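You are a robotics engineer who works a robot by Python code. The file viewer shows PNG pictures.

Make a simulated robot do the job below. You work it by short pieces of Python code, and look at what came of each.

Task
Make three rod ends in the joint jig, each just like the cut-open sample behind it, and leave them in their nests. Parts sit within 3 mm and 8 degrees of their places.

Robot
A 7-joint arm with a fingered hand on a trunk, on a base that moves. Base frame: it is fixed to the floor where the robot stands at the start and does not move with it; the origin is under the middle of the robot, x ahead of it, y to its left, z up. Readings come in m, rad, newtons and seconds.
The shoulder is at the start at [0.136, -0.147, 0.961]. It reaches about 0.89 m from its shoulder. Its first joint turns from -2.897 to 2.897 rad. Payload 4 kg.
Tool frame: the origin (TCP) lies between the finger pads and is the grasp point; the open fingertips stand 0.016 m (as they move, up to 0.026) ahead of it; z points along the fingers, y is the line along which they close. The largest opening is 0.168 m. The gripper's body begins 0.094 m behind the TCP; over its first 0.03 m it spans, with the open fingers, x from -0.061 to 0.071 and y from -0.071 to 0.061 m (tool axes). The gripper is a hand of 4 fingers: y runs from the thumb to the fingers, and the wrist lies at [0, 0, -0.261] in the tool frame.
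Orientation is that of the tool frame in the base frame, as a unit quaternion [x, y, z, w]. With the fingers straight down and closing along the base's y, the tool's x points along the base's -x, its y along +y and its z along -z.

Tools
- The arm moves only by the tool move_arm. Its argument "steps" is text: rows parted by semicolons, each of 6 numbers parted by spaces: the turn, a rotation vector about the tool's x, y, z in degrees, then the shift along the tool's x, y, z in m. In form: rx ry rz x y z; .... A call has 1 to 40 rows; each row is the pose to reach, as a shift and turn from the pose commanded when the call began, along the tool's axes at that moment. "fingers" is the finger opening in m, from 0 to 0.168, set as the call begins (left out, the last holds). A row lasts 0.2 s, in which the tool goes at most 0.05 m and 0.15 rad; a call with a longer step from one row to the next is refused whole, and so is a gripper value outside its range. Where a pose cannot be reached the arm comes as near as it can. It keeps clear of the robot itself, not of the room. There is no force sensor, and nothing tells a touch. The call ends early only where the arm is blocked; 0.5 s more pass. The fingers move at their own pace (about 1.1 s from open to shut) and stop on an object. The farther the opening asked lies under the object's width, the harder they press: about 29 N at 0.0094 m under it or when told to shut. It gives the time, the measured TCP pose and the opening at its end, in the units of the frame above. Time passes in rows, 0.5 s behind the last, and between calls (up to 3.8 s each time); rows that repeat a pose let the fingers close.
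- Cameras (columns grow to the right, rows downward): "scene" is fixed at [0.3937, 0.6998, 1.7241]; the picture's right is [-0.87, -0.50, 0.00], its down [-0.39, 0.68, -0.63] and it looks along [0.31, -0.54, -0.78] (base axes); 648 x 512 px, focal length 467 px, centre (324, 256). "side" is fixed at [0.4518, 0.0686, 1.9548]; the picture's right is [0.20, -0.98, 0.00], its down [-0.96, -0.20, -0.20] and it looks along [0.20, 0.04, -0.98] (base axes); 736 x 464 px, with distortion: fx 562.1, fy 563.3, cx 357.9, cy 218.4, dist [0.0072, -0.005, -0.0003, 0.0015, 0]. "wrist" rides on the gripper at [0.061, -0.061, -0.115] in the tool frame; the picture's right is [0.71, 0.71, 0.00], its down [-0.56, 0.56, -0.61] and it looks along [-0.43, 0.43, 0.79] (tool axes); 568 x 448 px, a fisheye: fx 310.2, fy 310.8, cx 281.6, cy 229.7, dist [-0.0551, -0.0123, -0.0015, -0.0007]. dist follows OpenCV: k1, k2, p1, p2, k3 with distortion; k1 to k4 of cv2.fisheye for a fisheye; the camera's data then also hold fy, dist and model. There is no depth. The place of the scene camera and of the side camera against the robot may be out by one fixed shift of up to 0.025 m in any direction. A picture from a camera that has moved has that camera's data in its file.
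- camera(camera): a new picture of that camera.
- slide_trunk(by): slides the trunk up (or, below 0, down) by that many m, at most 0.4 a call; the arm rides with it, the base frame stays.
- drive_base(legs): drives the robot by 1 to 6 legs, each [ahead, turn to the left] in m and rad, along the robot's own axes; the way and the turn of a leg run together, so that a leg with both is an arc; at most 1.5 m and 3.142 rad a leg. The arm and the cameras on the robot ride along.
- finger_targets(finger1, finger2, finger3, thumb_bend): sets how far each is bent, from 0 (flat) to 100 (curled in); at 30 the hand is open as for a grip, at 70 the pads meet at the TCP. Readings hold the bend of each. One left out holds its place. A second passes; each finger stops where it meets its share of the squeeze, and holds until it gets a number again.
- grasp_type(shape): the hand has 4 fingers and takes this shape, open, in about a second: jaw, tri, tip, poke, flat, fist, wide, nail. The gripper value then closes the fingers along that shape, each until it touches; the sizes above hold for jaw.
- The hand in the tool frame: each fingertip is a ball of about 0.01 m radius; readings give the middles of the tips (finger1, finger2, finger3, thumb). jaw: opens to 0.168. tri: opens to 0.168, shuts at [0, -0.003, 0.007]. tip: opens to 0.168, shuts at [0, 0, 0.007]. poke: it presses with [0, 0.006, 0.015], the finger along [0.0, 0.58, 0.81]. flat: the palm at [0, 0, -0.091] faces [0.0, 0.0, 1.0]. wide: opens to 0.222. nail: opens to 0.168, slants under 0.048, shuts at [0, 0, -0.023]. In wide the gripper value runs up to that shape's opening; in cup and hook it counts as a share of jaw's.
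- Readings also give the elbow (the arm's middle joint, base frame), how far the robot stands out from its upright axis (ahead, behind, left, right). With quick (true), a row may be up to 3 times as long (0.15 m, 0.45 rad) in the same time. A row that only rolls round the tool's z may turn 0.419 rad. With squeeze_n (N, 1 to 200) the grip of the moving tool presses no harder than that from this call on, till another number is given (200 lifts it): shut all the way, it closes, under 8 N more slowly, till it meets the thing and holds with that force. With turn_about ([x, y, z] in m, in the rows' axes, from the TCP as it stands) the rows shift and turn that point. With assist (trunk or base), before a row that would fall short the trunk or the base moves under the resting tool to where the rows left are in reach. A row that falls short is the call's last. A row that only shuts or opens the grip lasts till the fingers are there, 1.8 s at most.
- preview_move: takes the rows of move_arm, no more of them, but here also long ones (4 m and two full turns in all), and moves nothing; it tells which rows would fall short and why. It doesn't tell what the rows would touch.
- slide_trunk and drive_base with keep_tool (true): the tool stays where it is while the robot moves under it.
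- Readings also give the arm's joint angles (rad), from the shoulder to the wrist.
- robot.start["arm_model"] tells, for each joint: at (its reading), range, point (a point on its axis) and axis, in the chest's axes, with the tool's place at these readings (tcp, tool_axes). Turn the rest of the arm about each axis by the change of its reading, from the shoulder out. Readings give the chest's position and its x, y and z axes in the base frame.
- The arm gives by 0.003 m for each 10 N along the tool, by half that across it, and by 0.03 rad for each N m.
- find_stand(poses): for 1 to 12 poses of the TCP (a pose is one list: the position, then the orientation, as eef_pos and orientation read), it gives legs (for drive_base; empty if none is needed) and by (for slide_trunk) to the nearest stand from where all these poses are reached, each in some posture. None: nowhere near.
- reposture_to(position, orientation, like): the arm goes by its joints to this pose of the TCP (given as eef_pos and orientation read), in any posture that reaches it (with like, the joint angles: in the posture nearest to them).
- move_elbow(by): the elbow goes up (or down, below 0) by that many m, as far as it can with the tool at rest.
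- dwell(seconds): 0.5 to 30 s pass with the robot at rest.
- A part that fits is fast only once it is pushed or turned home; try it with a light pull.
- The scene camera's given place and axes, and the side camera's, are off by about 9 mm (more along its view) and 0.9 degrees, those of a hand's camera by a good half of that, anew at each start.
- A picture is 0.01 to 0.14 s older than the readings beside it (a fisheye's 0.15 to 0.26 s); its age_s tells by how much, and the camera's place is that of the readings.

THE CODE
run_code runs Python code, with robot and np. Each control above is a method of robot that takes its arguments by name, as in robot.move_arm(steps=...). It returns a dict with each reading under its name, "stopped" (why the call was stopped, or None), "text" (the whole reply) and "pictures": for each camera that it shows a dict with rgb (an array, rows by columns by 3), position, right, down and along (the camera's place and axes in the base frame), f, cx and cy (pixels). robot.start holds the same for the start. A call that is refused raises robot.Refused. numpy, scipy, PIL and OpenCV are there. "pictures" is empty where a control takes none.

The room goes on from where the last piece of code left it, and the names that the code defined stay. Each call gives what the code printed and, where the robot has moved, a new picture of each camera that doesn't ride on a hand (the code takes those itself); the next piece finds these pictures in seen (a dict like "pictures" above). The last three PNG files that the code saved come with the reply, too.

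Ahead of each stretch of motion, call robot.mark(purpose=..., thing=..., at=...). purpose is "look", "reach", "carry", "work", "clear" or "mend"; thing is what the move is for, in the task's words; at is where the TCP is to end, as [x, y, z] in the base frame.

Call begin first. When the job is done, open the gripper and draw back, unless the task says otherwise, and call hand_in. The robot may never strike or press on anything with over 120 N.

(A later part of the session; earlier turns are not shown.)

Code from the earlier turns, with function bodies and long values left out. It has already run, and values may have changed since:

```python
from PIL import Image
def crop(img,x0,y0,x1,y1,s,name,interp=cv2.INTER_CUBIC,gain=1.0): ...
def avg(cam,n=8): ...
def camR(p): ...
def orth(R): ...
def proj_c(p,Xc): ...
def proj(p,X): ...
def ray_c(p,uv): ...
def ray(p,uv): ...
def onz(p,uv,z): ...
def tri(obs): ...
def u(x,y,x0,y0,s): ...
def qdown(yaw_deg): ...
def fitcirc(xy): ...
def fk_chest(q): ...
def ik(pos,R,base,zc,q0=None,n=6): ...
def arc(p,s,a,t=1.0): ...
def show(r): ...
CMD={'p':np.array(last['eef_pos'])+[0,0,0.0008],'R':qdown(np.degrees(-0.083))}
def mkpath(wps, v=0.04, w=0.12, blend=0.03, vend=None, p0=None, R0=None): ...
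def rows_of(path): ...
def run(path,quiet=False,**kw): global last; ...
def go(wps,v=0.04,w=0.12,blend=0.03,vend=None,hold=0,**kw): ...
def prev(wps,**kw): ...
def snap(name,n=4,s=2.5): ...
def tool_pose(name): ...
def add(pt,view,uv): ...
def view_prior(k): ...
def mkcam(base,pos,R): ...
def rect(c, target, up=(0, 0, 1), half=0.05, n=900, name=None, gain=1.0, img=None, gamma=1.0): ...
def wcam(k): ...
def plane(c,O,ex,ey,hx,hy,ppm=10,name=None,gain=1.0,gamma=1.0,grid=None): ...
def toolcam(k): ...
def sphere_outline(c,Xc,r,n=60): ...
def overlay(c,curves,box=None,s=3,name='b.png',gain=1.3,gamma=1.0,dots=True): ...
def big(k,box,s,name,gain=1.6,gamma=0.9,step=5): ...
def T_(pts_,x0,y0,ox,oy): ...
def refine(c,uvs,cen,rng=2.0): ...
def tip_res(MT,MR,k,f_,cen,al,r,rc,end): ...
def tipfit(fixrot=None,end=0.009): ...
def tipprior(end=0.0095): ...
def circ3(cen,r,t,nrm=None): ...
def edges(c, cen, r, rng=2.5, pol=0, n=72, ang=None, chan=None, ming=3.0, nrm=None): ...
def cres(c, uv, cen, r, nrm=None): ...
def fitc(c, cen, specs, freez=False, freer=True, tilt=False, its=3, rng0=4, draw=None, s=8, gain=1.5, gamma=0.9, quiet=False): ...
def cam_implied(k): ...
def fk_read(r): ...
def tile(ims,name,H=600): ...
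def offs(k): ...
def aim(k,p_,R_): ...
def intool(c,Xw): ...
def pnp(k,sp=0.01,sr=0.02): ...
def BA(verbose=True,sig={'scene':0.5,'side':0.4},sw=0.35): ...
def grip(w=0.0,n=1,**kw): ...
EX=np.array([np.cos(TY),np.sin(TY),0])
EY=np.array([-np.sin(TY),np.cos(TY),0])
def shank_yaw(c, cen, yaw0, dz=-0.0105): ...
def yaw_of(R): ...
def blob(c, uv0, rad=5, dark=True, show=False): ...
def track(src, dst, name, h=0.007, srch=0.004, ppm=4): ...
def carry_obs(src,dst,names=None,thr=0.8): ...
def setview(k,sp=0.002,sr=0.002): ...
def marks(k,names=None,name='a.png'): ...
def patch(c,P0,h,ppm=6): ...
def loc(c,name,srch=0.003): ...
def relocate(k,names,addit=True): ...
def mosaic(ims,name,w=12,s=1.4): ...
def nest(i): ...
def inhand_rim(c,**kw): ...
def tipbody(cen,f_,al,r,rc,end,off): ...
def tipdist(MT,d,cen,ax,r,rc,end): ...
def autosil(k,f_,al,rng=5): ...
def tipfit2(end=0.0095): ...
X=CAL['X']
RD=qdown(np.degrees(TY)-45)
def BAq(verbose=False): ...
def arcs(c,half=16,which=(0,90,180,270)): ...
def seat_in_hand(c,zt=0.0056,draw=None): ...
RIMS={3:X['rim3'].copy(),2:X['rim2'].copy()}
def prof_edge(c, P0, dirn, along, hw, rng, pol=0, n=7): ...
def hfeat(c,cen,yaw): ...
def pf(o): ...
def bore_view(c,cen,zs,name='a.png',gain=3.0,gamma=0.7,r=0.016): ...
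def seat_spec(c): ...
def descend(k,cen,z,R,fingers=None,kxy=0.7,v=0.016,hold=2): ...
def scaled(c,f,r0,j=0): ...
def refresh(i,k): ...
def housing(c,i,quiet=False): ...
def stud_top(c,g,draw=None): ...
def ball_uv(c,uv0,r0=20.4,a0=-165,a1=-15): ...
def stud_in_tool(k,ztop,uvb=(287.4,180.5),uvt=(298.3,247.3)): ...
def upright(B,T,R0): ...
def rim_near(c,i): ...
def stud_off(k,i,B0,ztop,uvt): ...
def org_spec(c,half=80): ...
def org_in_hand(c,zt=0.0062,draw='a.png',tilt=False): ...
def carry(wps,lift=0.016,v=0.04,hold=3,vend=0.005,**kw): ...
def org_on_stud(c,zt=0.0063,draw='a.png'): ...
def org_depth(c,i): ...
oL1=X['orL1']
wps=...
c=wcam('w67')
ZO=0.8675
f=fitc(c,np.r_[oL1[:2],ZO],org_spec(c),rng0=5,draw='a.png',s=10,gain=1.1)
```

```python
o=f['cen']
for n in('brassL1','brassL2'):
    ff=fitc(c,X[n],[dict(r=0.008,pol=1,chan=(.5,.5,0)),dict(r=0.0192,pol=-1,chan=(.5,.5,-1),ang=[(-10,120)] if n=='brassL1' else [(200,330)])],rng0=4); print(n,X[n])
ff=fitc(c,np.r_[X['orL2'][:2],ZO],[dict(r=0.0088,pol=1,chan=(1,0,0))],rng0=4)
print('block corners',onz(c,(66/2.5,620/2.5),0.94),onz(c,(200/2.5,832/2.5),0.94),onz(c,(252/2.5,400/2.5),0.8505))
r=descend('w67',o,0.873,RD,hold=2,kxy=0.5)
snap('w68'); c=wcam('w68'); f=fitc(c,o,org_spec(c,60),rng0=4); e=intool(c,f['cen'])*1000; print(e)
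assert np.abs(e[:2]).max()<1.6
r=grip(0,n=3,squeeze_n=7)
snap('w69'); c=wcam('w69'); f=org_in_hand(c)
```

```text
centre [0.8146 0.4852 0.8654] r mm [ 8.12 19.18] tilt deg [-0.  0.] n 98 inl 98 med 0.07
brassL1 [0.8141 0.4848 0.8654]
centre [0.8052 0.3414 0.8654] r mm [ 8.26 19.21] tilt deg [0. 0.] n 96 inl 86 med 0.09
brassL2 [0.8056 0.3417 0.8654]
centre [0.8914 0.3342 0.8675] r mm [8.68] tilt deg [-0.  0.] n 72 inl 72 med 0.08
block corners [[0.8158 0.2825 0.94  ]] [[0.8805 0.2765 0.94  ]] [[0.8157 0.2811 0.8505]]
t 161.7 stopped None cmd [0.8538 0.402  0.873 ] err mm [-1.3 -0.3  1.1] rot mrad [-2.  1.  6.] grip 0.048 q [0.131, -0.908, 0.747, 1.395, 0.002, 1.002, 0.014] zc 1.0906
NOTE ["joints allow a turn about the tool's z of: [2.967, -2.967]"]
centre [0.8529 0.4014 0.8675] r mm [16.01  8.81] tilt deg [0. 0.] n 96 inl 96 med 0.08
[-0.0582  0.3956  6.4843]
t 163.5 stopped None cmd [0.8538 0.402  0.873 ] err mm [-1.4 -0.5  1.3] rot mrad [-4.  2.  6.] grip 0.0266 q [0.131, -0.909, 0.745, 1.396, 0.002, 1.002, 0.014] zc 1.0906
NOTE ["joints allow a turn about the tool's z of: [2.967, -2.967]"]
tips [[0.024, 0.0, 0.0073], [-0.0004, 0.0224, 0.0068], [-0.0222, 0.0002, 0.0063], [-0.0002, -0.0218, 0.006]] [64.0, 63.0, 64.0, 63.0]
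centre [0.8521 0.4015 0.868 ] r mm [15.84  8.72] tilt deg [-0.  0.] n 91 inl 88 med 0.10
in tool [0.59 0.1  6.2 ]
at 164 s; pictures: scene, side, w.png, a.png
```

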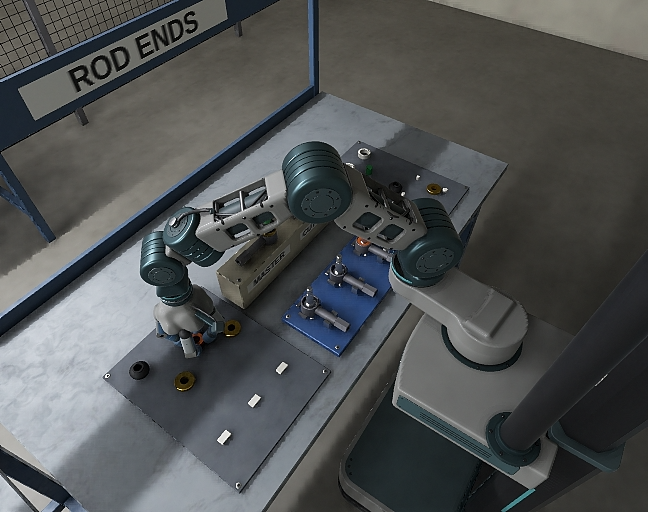

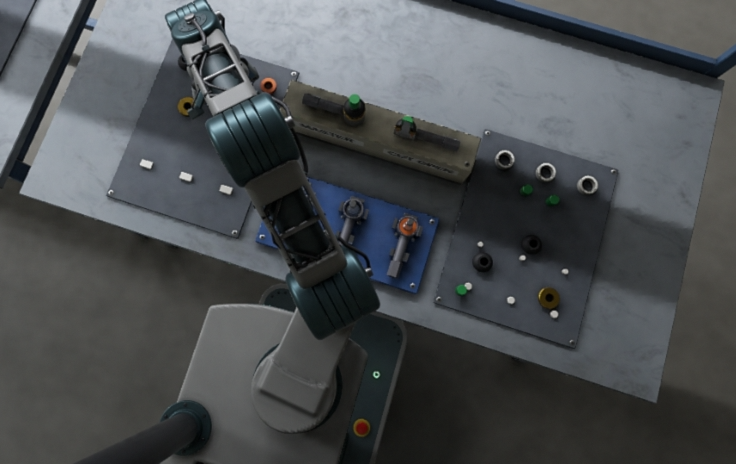

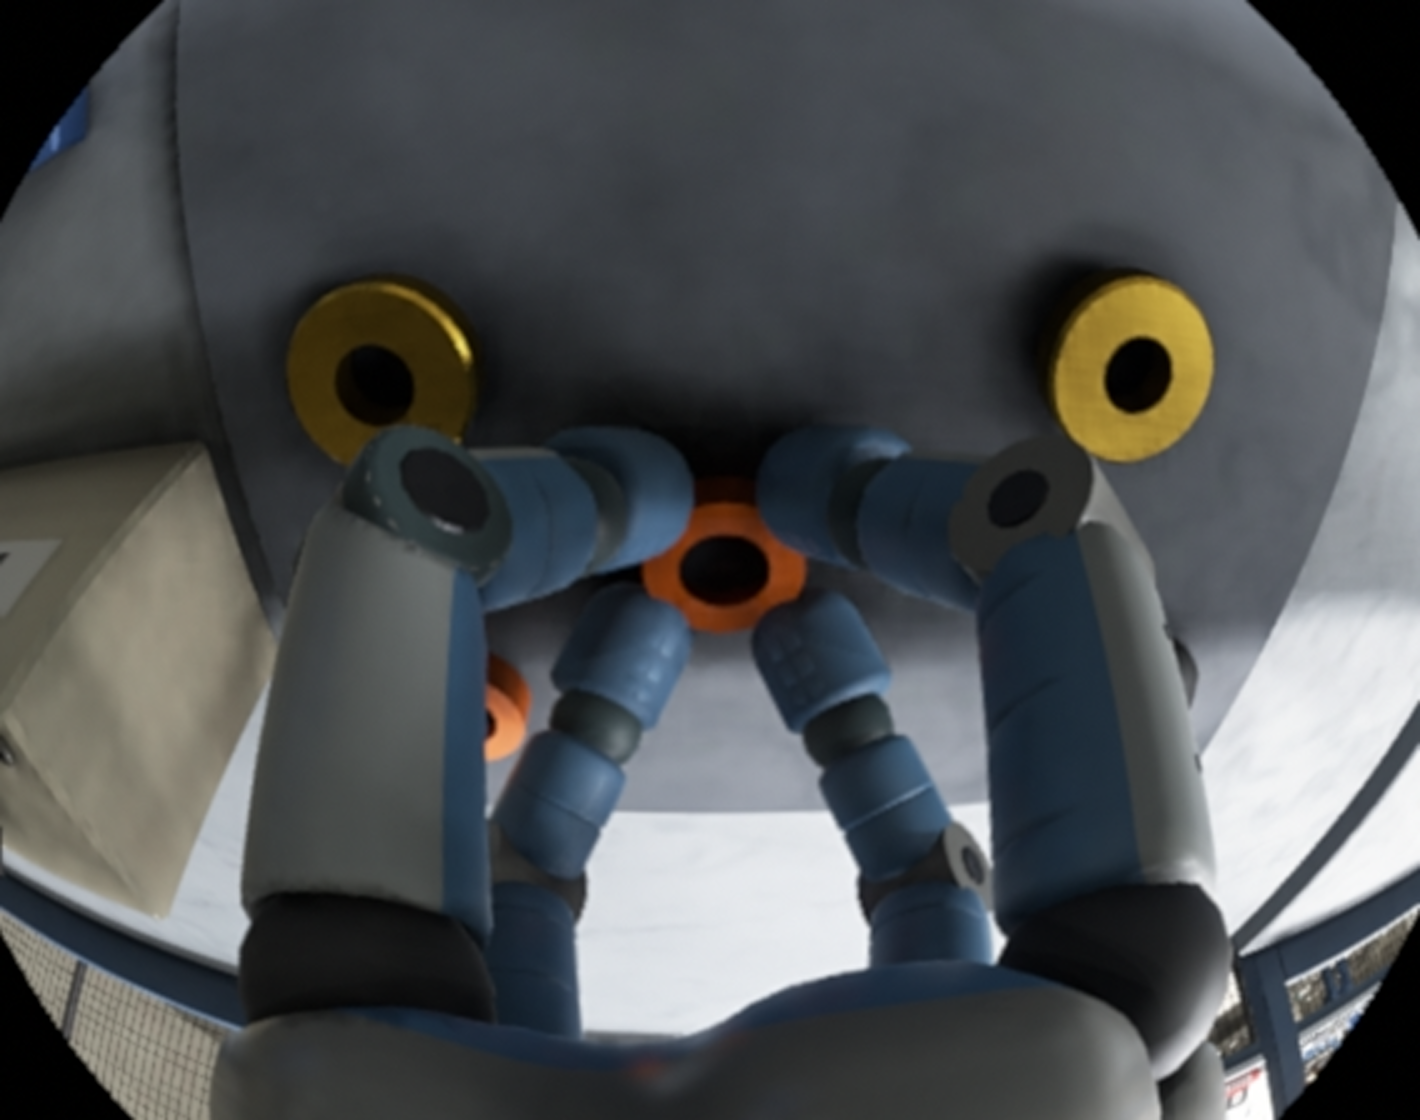

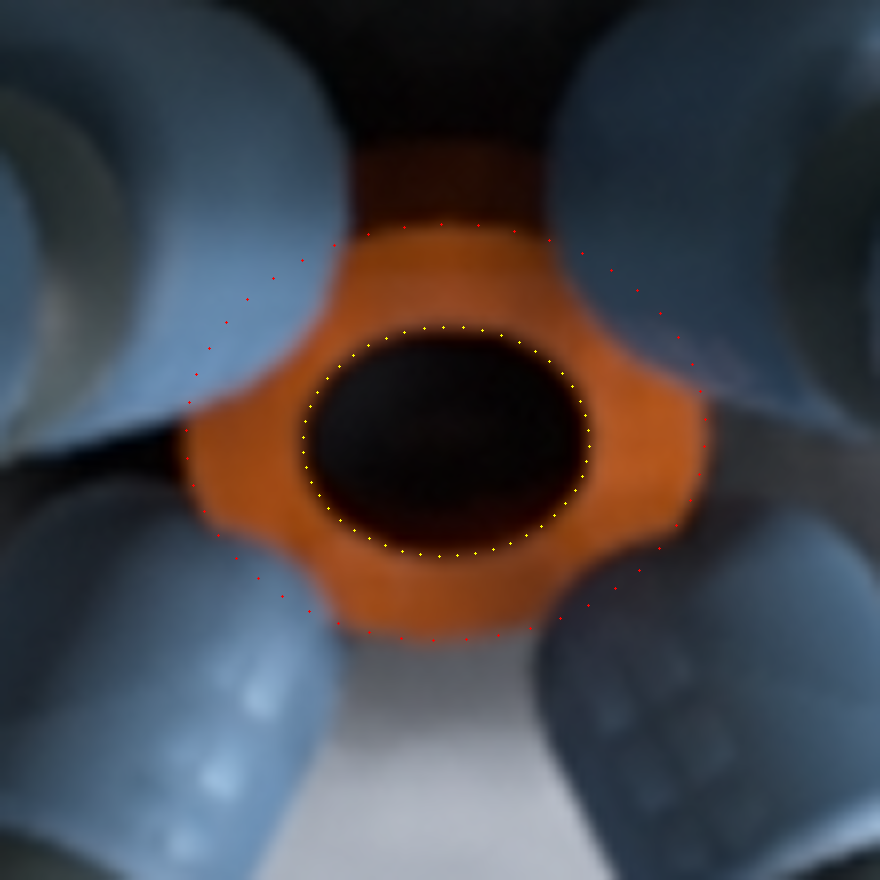

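```python
tgt=np.r_[RIMS[2][:2],0.967]
robot.mark(purpose='carry',thing='orange upper seat',at=[tgt[0],tgt[1],0.909])
p0=CMD['p'].copy()
r=carry([(p0+[-0.008,-0.002,0.05],RD),((0.78,0.335,0.985),RD),((0.69,0.17,0.985),RD),(tgt+[0.001,0.003,0.012],RD),(tgt,RD)])
print(r['fingertips'])
snap('w70'); c=wcam('w70'); f=org_in_hand(c,zt=0.0068,tilt=True)
rim=rim_near(c,2); h=housing(c,2); print(rim,h)
for nm,q in(('rim',rim),('hex',h)):
    d=f['cen']-q; print(nm,round(d@EX*1000,2),round(d@EY*1000,2))
print(offs('w70')[0]*1000)
```

```text
t 167.8 stopped None cmd [0.6697 0.1097 0.967 ] err mm [-0.9  0.2  0.2] rot mrad [-2.  1.  6.] grip 0.0265 q [0.766, -1.25, -0.187, 2.34, 0.0, 0.99, -0.279] zc 1.0906
NOTE ["joints allow a turn about the tool's z of: [3.316, -2.618]"]
[[0.024, 0.0, 0.0073], [-0.0004, 0.0224, 0.0068], [-0.0222, 0.0002, 0.0063], [-0.0002, -0.0218, 0.006]]
centre [0.6695 0.1109 0.96  ] r mm [15.97  8.86] tilt deg [ 0.3 -0.8] n 92 inl 89 med 0.14
in tool [0.33 0.41 6.8 ]
centre [0.6691 0.1091 0.8933] r mm [19.3 16.7] tilt deg [0. 0.] n 54 inl 41 med 0.20
housing {'hexin': -1.16, 'hexout': 0.36, 'hx': 0.5, 'hxw': -3.92, 'tp': -1.84, 'tpw': 0.44, 'sh': -1.5, 'shw': 1.12, 'bore': -0.48} dx,dy 0.26 -0.22
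[0.6691 0.1091 0.8933] [0.6699 0.1095 0.8933]
rim 0.13 1.8
hex -0.63 1.36
[-0.3481  0.6663 -0.1746]
at 168 s; pictures: scene, side, w.png, a.png
```

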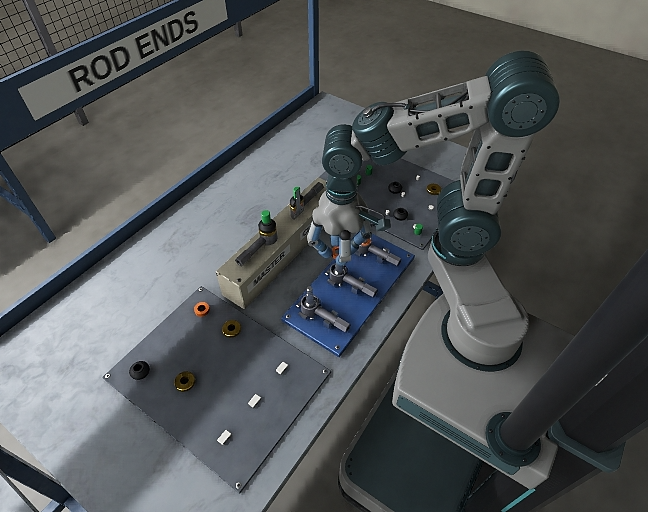

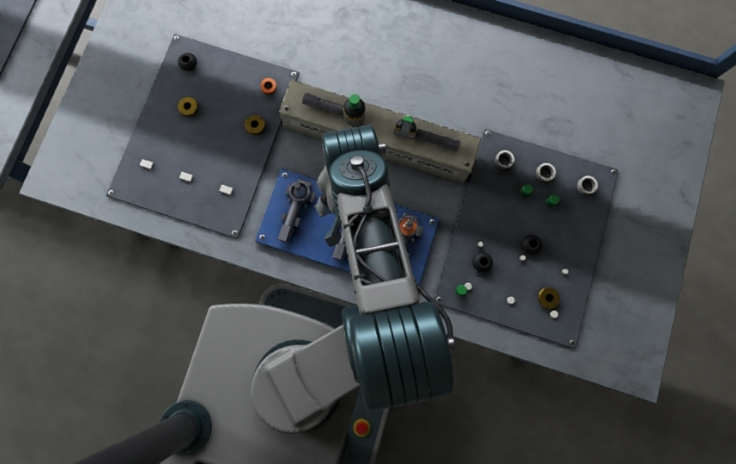

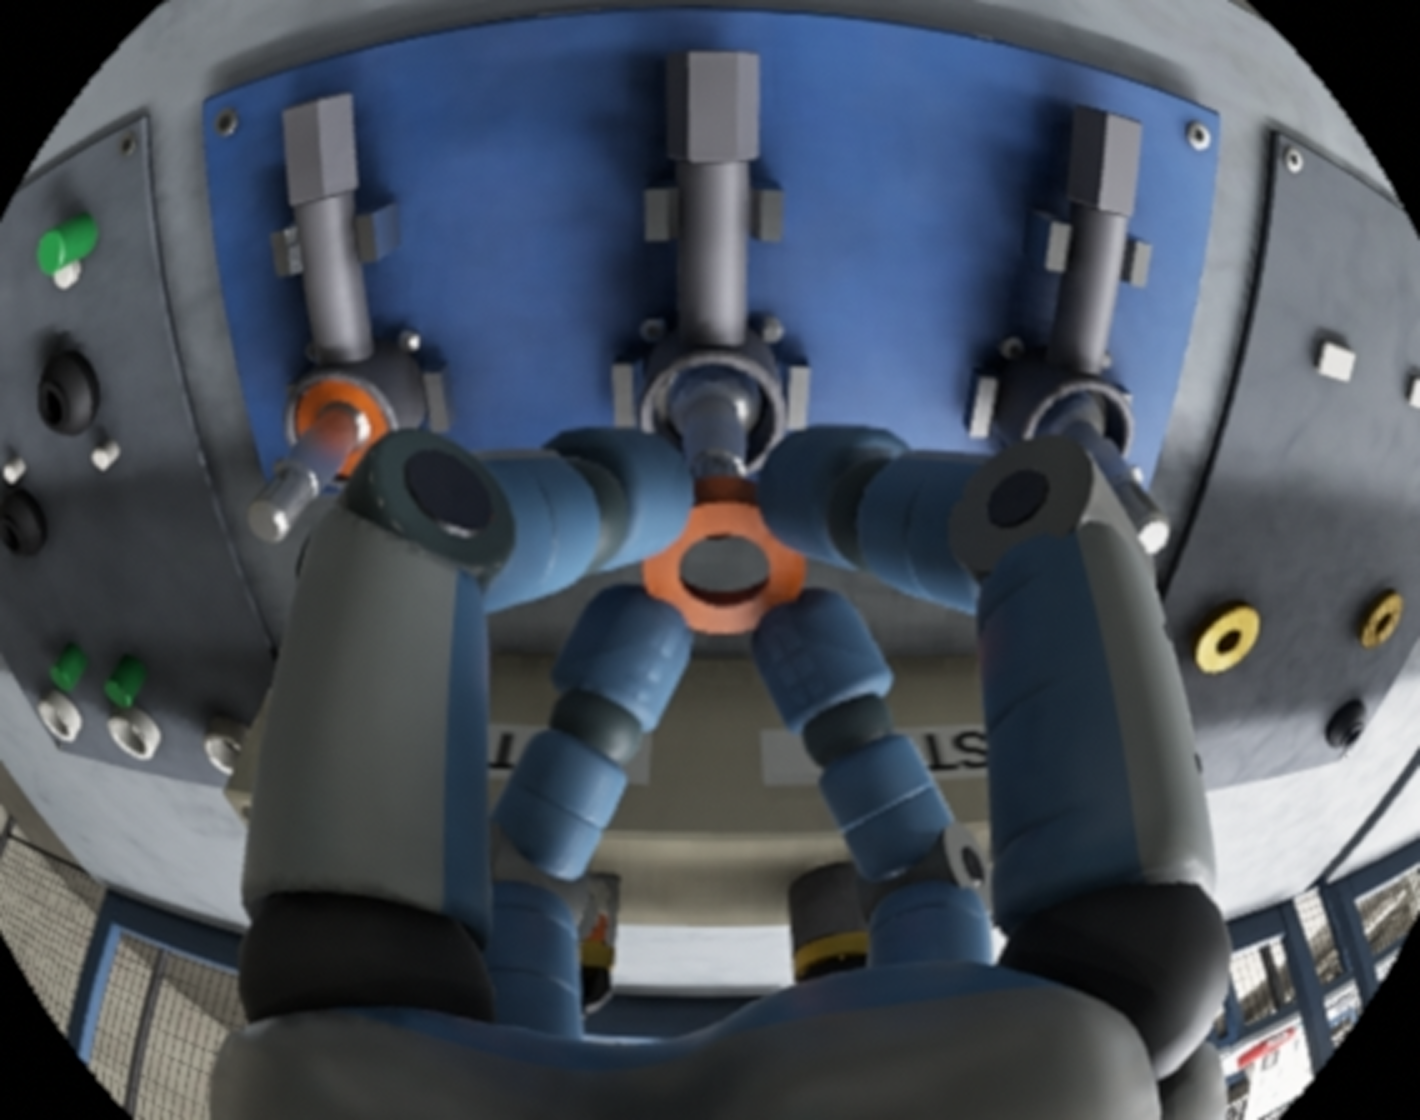

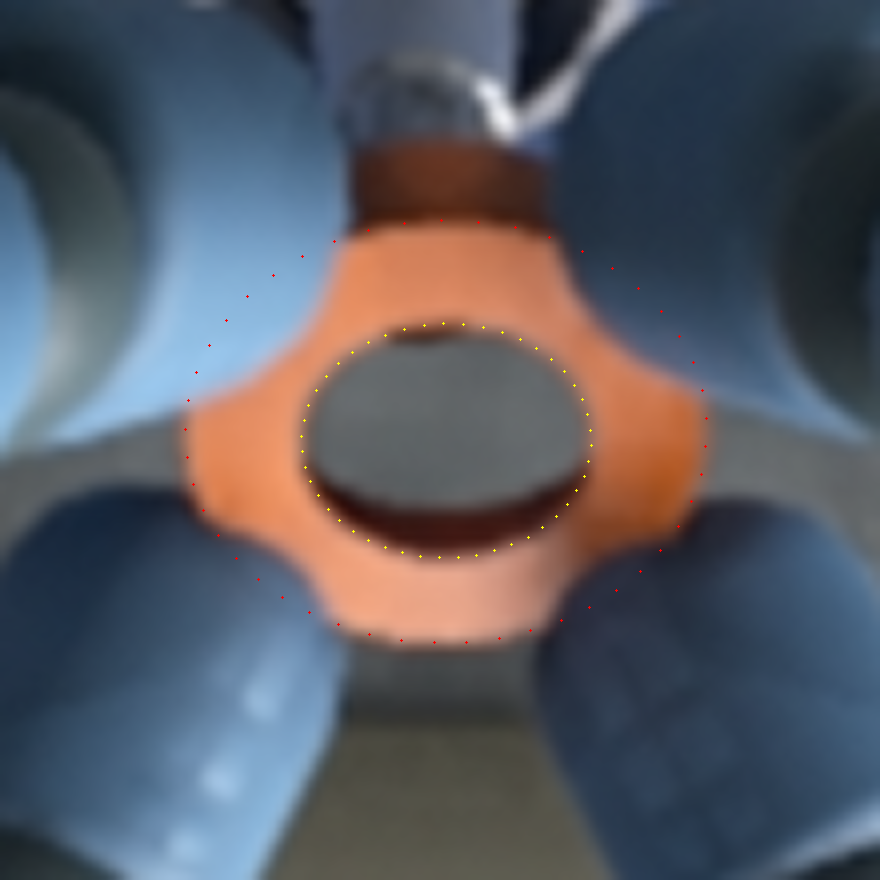

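```python
d=f['cen']-(rim+h)/2
p1=np.r_[CMD['p'][:2]-d[:2]*0.85,0.9176]
r=go([(np.r_[p1[:2],0.958],RD),(p1,RD)],v=0.014,vend=0.004,blend=0.004,hold=2)
snap('w71'); c=wcam('w71')
f=org_on_stud(c,zt=0.0068); h=housing(c,2); d=f['cen']-h; print(round(d@EX*1000,2),round(d@EY*1000,2),d[2]); print(offs('w71')[0]*1000)
```

```text
t 169.5 stopped None cmd [0.6698 0.1083 0.9176] err mm [-0.2  0.2 -1.2] rot mrad [-2.  1.  6.] grip 0.0266 q [0.757, -1.232, -0.075, 2.438, 0.0, 0.78, -0.288] zc 1.0906
NOTE ["joints allow a turn about the tool's z of: [3.316, -2.618]"]
centre [0.6685 0.1091 0.909 ] r mm [16.   16.    8.84] tilt deg [0. 0.] n 53 inl 45 med 0.20
in tool [0.54 0.16 6.8 ]
housing {'hexin': -1.12, 'hexout': 0.96, 'hx': -1.94, 'hxw': 0.4, 'tp': -1.98, 'tpw': 0.24, 'sh': -1.36, 'shw': 0.44, 'bore': -3.0} dx,dy 0.58 -0.37
-1.69 -0.33 0.01574985397771056
[-1.0188  0.2718 -1.7501]
at 170 s; pictures: scene, side, w.png, a.png
```

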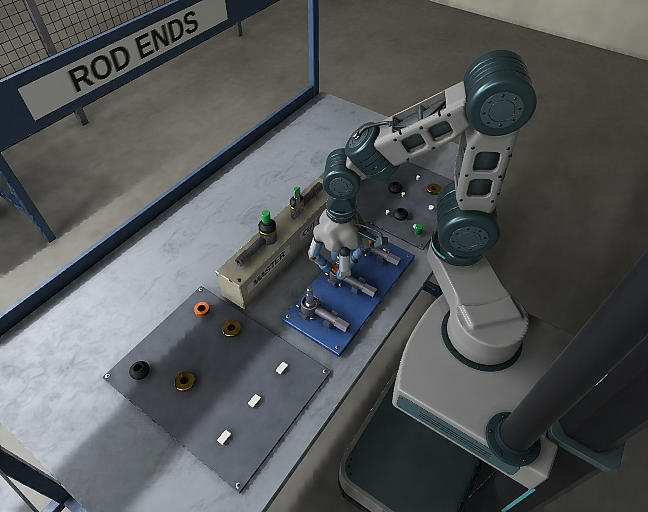

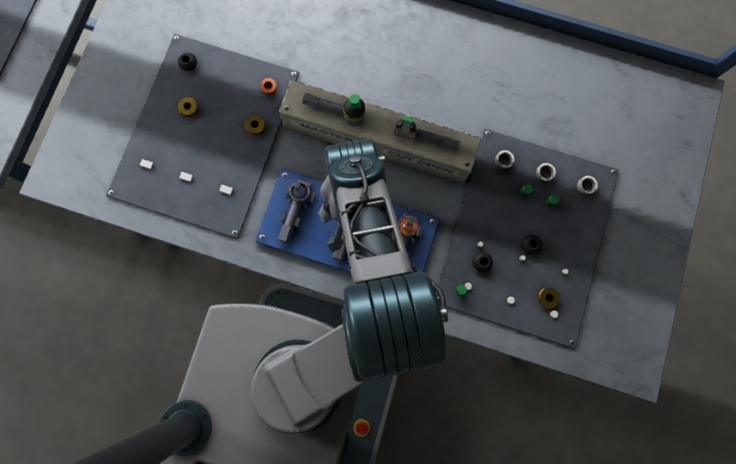

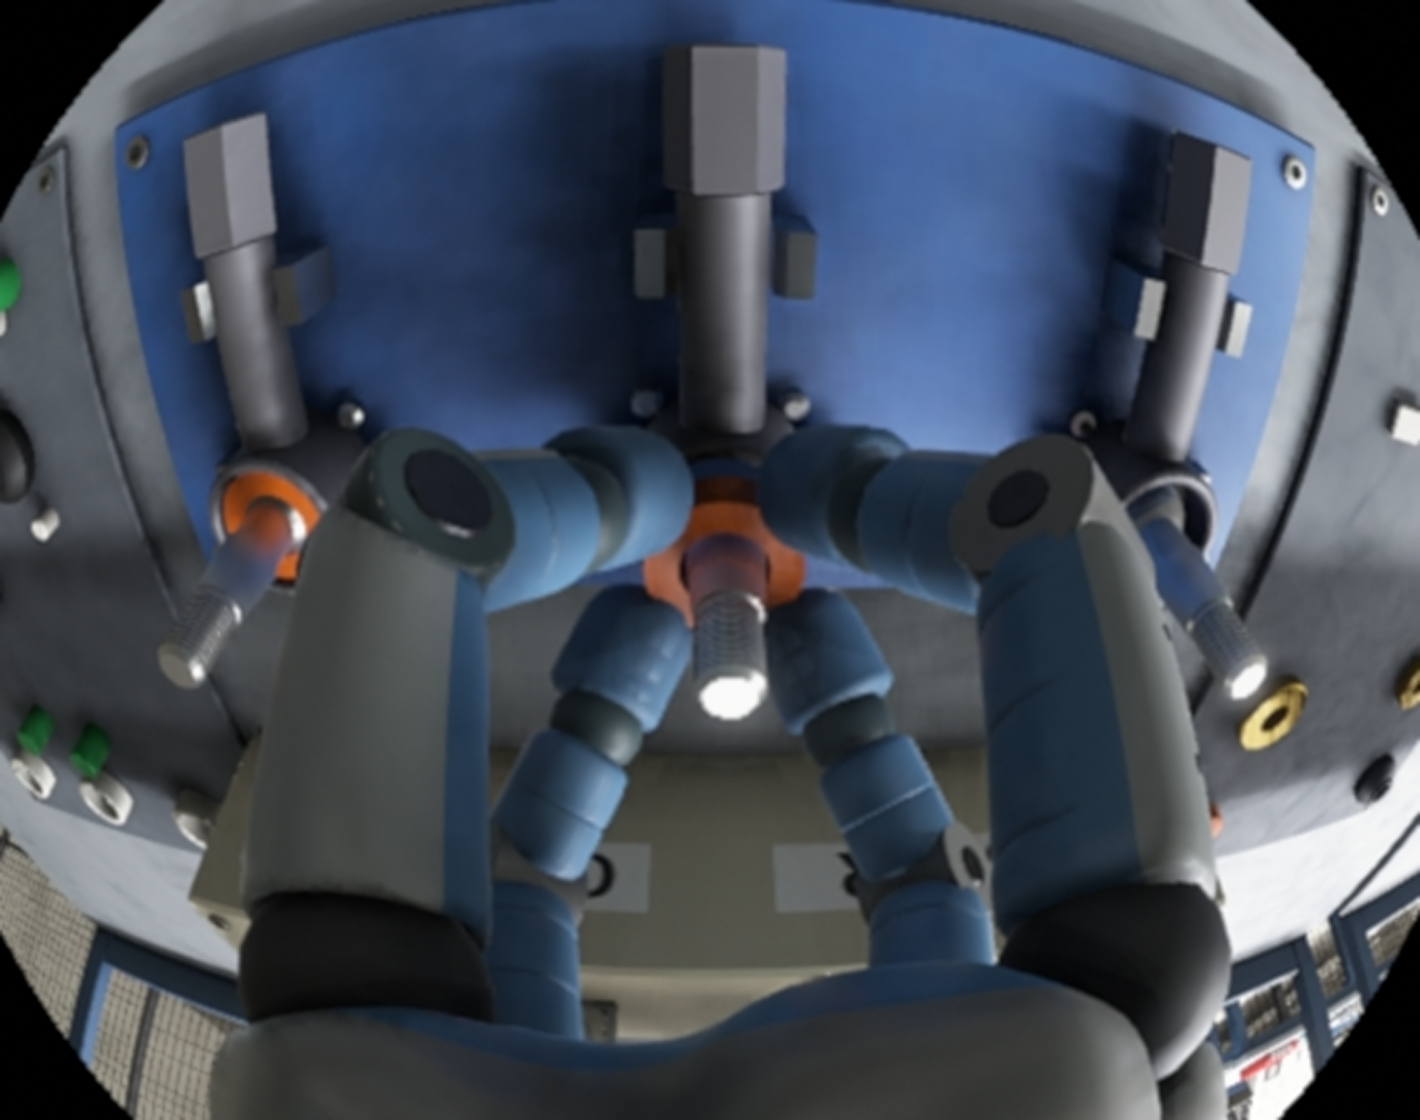

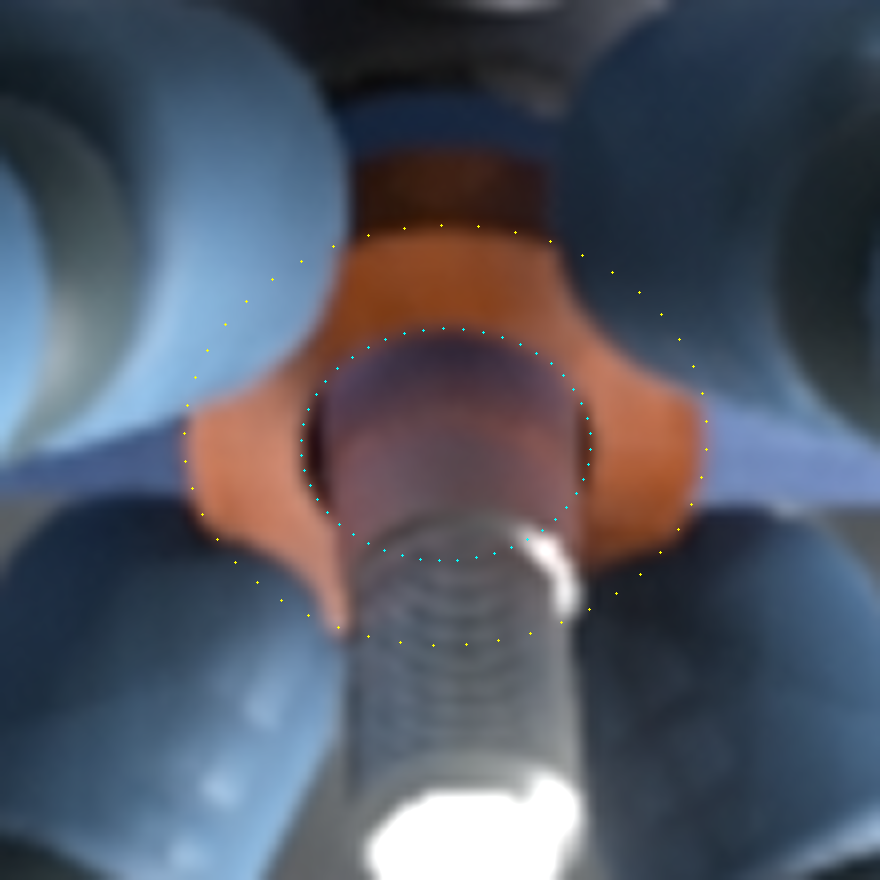

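```python
p1=np.r_[CMD['p'][:2]+0.0014*EX[:2]+0.0003*EY[:2],0.9102]
r=go([(np.r_[p1[:2],0.9168],RD),(p1,RD)],v=0.003,vend=0.002,blend=0.001,hold=2)
snap('w72'); c=wcam('w72'); f=org_on_stud(c,zt=0.0068); h=housing(c,2); d=f['cen']-h; print(round(d@EX*1000,2),round(d@EY*1000,2),d[2]); print(r['fingertips'])
```

```text
t 170.8 stopped None cmd [0.6712 0.1085 0.9102] err mm [-2.4  1.6 -0.1] rot mrad [-1.  3.  2.] grip 0.0265 q [0.848, -1.342, -0.003, 2.382, 0.002, 0.764, -0.271] zc 1.0902
NOTE ["joints allow a turn about the tool's z of: [3.316, -2.618]"]
centre [0.6689 0.1097 0.904 ] r mm [16.   16.    8.84] tilt deg [0. 0.] n 53 inl 42 med 0.20
in tool [ 0.53 -0.04  6.8 ]
housing {'hexin': -1.6, 'hexout': -0.08, 'hx': -1.18, 'hxw': 0.56, 'tp': -1.2, 'tpw': 0.36, 'sh': -0.88, 'shw': 0.84, 'bore': 1.2} dx,dy -0.18 0.17
-0.62 -0.28 0.010657111080821013
[[0.024, 0.0, 0.0073], [0.0, 0.0232, 0.0062], [-0.0222, 0.0002, 0.0063], [-0.0002, -0.0218, 0.006]]
at 171 s; pictures: scene, side, w.png, a.png
```

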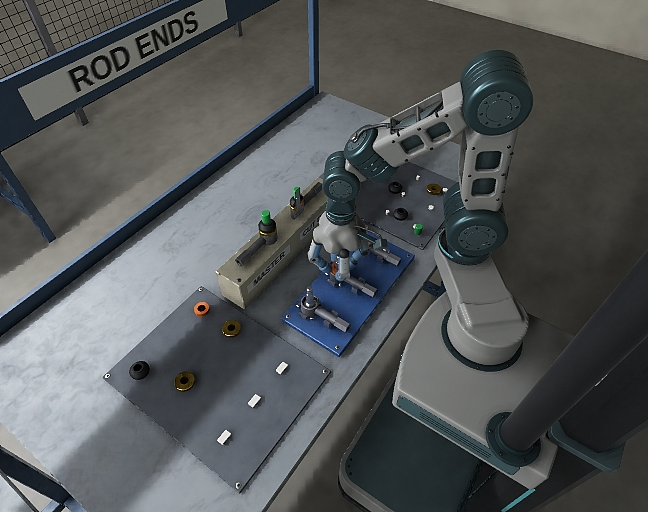

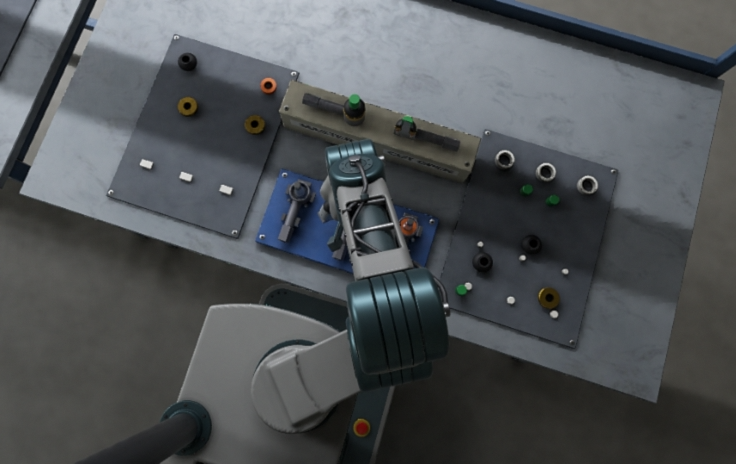

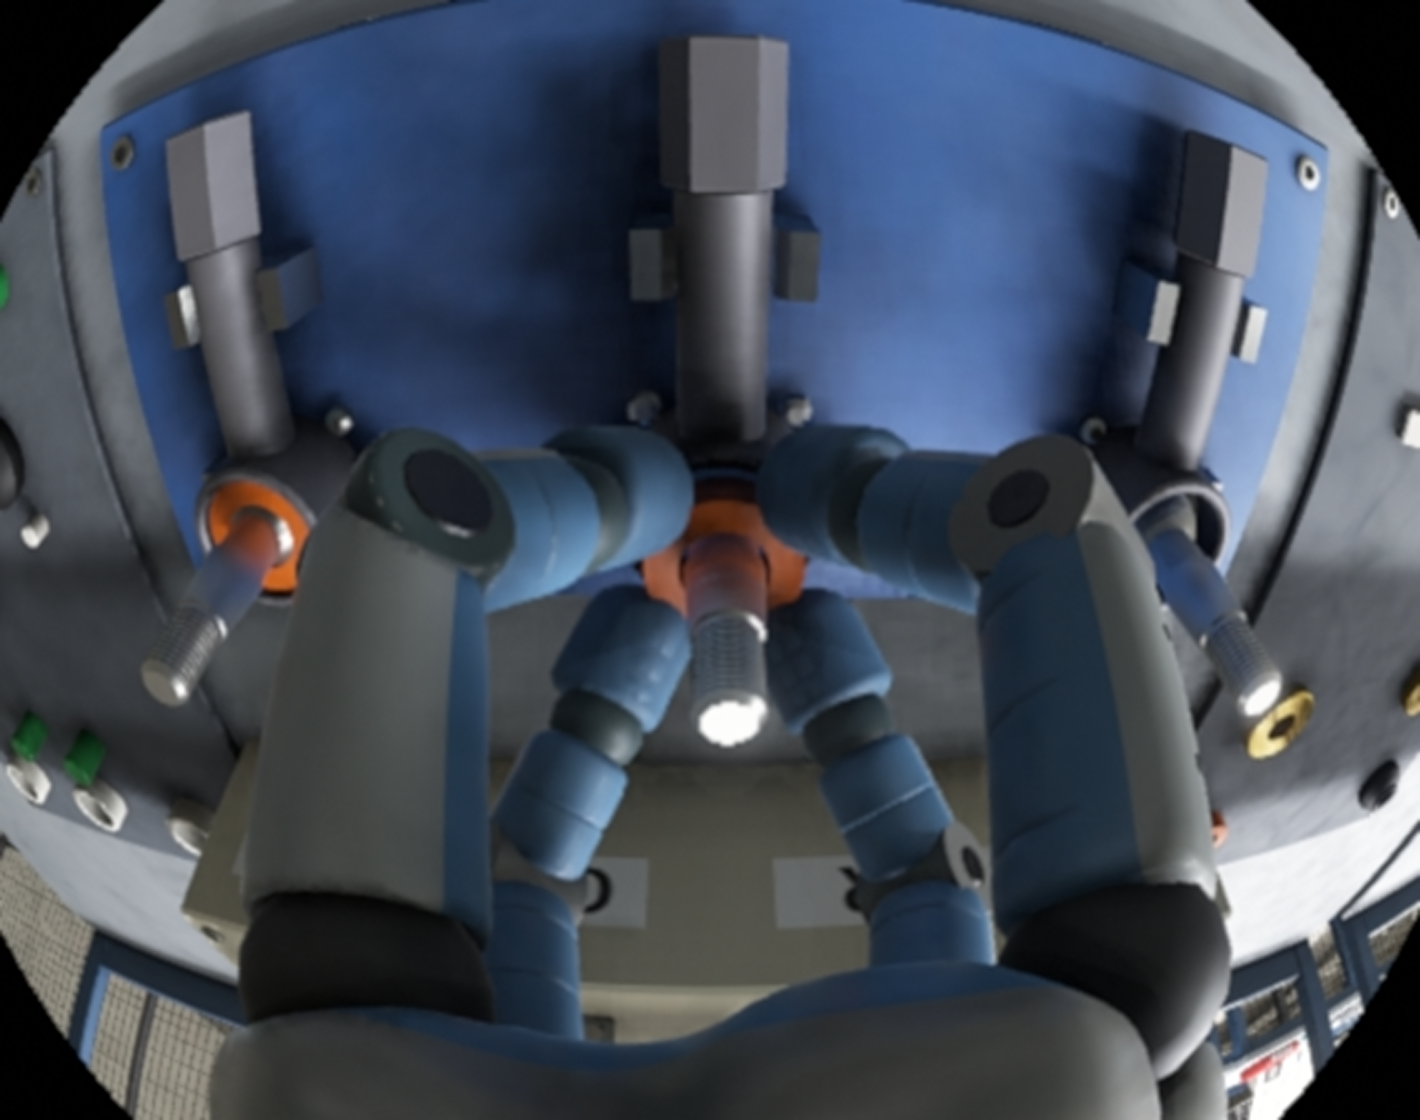

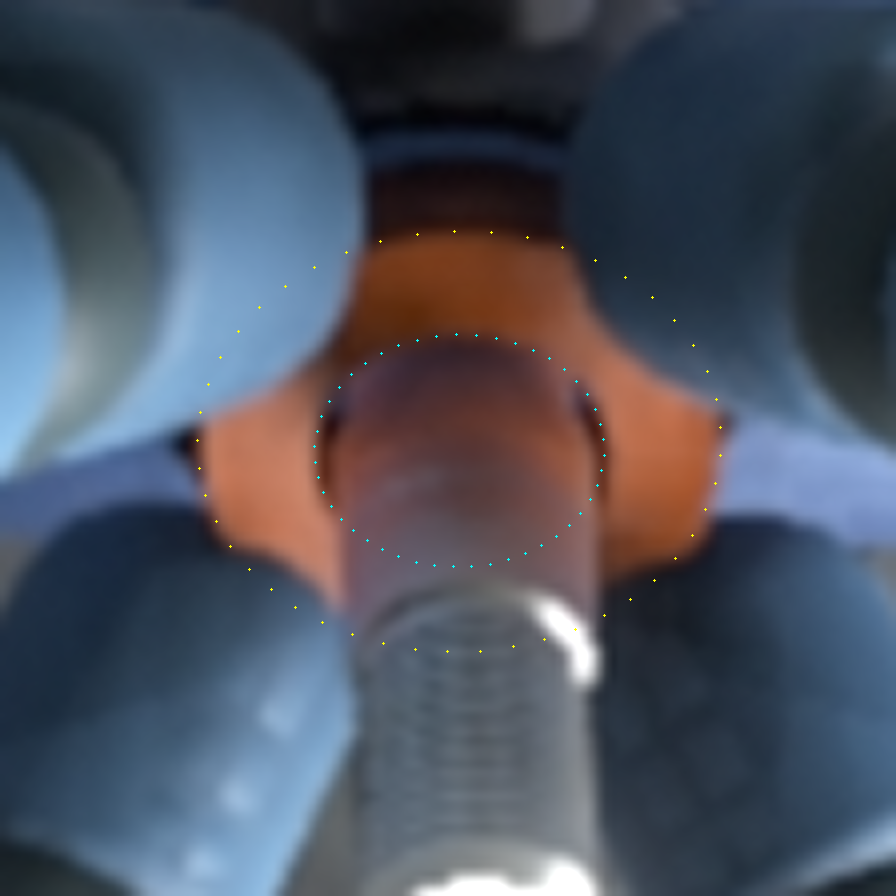

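```python
t=np.linspace(0,2*np.pi,200)
ims=[]
for k,i,zt in(('w64',3,0.0063),('w65',3,0.0063),('w71',2,0.0068),('w72',2,0.0068)):
    c=wcam(k); f=org_on_stud(c,zt=zt,draw=None); h=housing(c,i,quiet=True)
    ims.append(overlay(c,[proj(c,circ3(h,0.0167,t)),proj(c,circ3(h,0.0193,t)),proj(c,circ3(f['cen']-[0,0,0.012],0.016,t)),proj(c,circ3(f['cen'],0.016,t))],box=(272,170,308,212),s=14,name=None,gain=2.5,gamma=0.7))
Image.fromarray(np.vstack([np.hstack(ims[:2]),np.hstack(ims[2:])])).save('a.png')
```

```text
centre [0.6575 0.0005 0.9091] r mm [16.   16.    8.84] tilt deg [0. 0.] n 51 inl 44 med 0.24
in tool [-0.6   0.33  6.3 ]
centre [ 0.6562 -0.0005  0.9027] r mm [16.   16.    8.84] tilt deg [0. 0.] n 54 inl 45 med 0.24
in tool [-0.61  0.34  6.3 ]
centre [0.6685 0.1091 0.909 ] r mm [16.   16.    8.84] tilt deg [0. 0.] n 53 inl 45 med 0.20
in tool [0.54 0.16 6.8 ]
centre [0.6689 0.1097 0.904 ] r mm [16.   16.    8.84] tilt deg [0. 0.] n 53 inl 42 med 0.20
in tool [ 0.53 -0.04  6.8 ]
at 171 s; pictures: a.png
```

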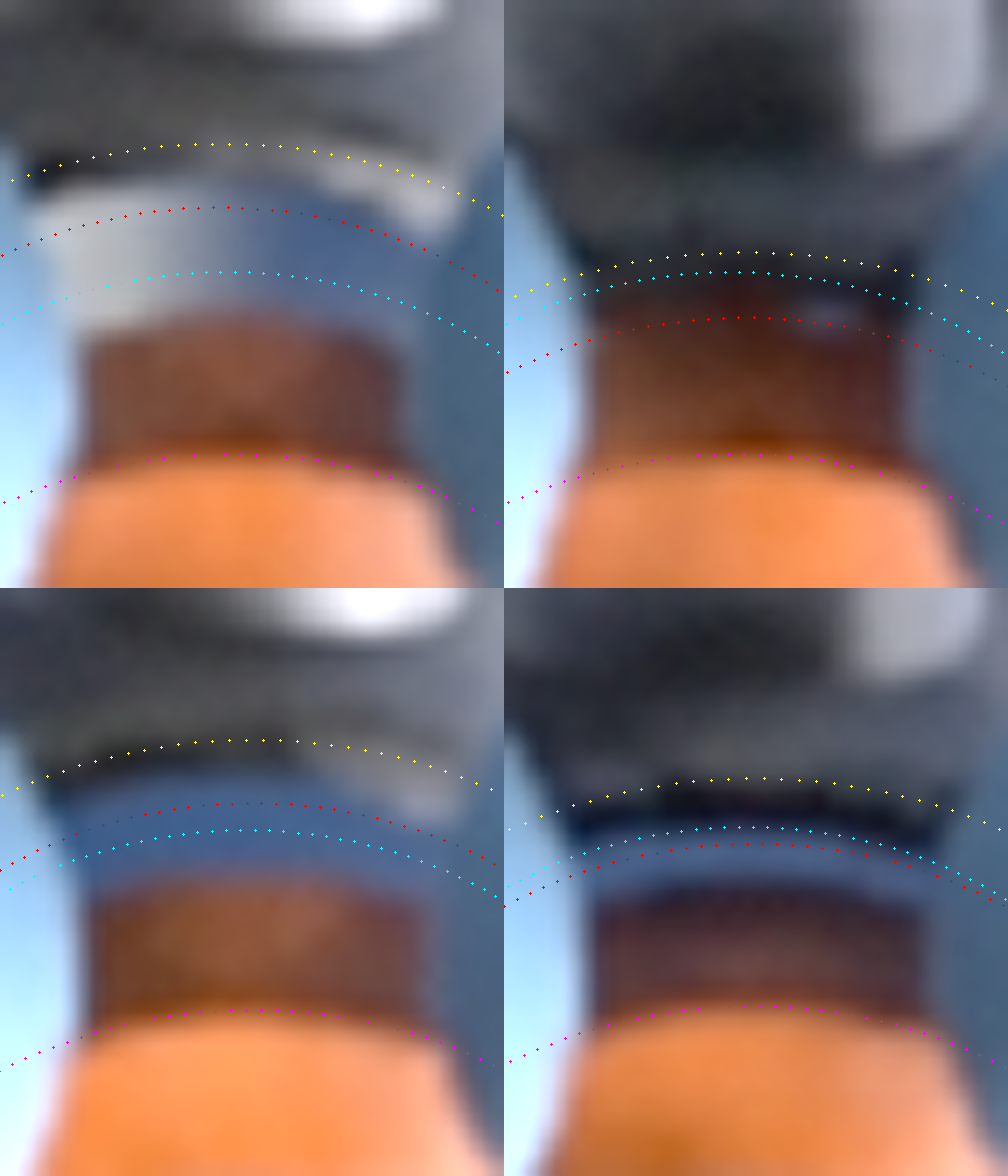

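```python
dp,_=offs('w72'); print(dp*1000)
p1=np.r_[CMD['p'][:2]+0.2*dp[:2],0.9082]
r=go([(p1,RD)],v=0.002,vend=0.001,hold=1)
snap('w73'); c=wcam('w73'); f=org_on_stud(c,zt=0.0068); h=housing(c,2); d=f['cen']-h; print(round(d@EX*1000,2),round(d@EY*1000,2),d[2]); print(r['fingertips'])
```

```text
[-1.9169  0.8112  0.5571]
t 171.7 stopped None cmd [0.6708 0.1087 0.9082] err mm [0.3 0.7 1.4] rot mrad [0. 0. 2.] grip 0.0265 q [0.846, -1.342, -0.003, 2.384, 0.002, 0.759, -0.269] zc 1.0902
NOTE ["joints allow a turn about the tool's z of: [3.316, -2.618]"]
centre [0.6702 0.1096 0.9021] r mm [16.   16.    8.84] tilt deg [0. 0.] n 53 inl 46 med 0.15
in tool [ 0.47 -0.15  6.8 ]
housing {'hexin': -0.48, 'hexout': 1.68, 'hx': 0.3, 'hxw': -4.32, 'tp': 0.12, 'tpw': 4.68, 'sh': -1.34, 'shw': 0.56, 'bore': -1.68} dx,dy 1.26 0.08
-0.77 -0.15 0.008767686669944541
[[0.024, 0.0, 0.0073], [0.0, 0.0232, 0.0062], [-0.0222, 0.0002, 0.0063], [-0.0002, -0.0218, 0.006]]
at 172 s; pictures: scene, side, w.png, a.png
```

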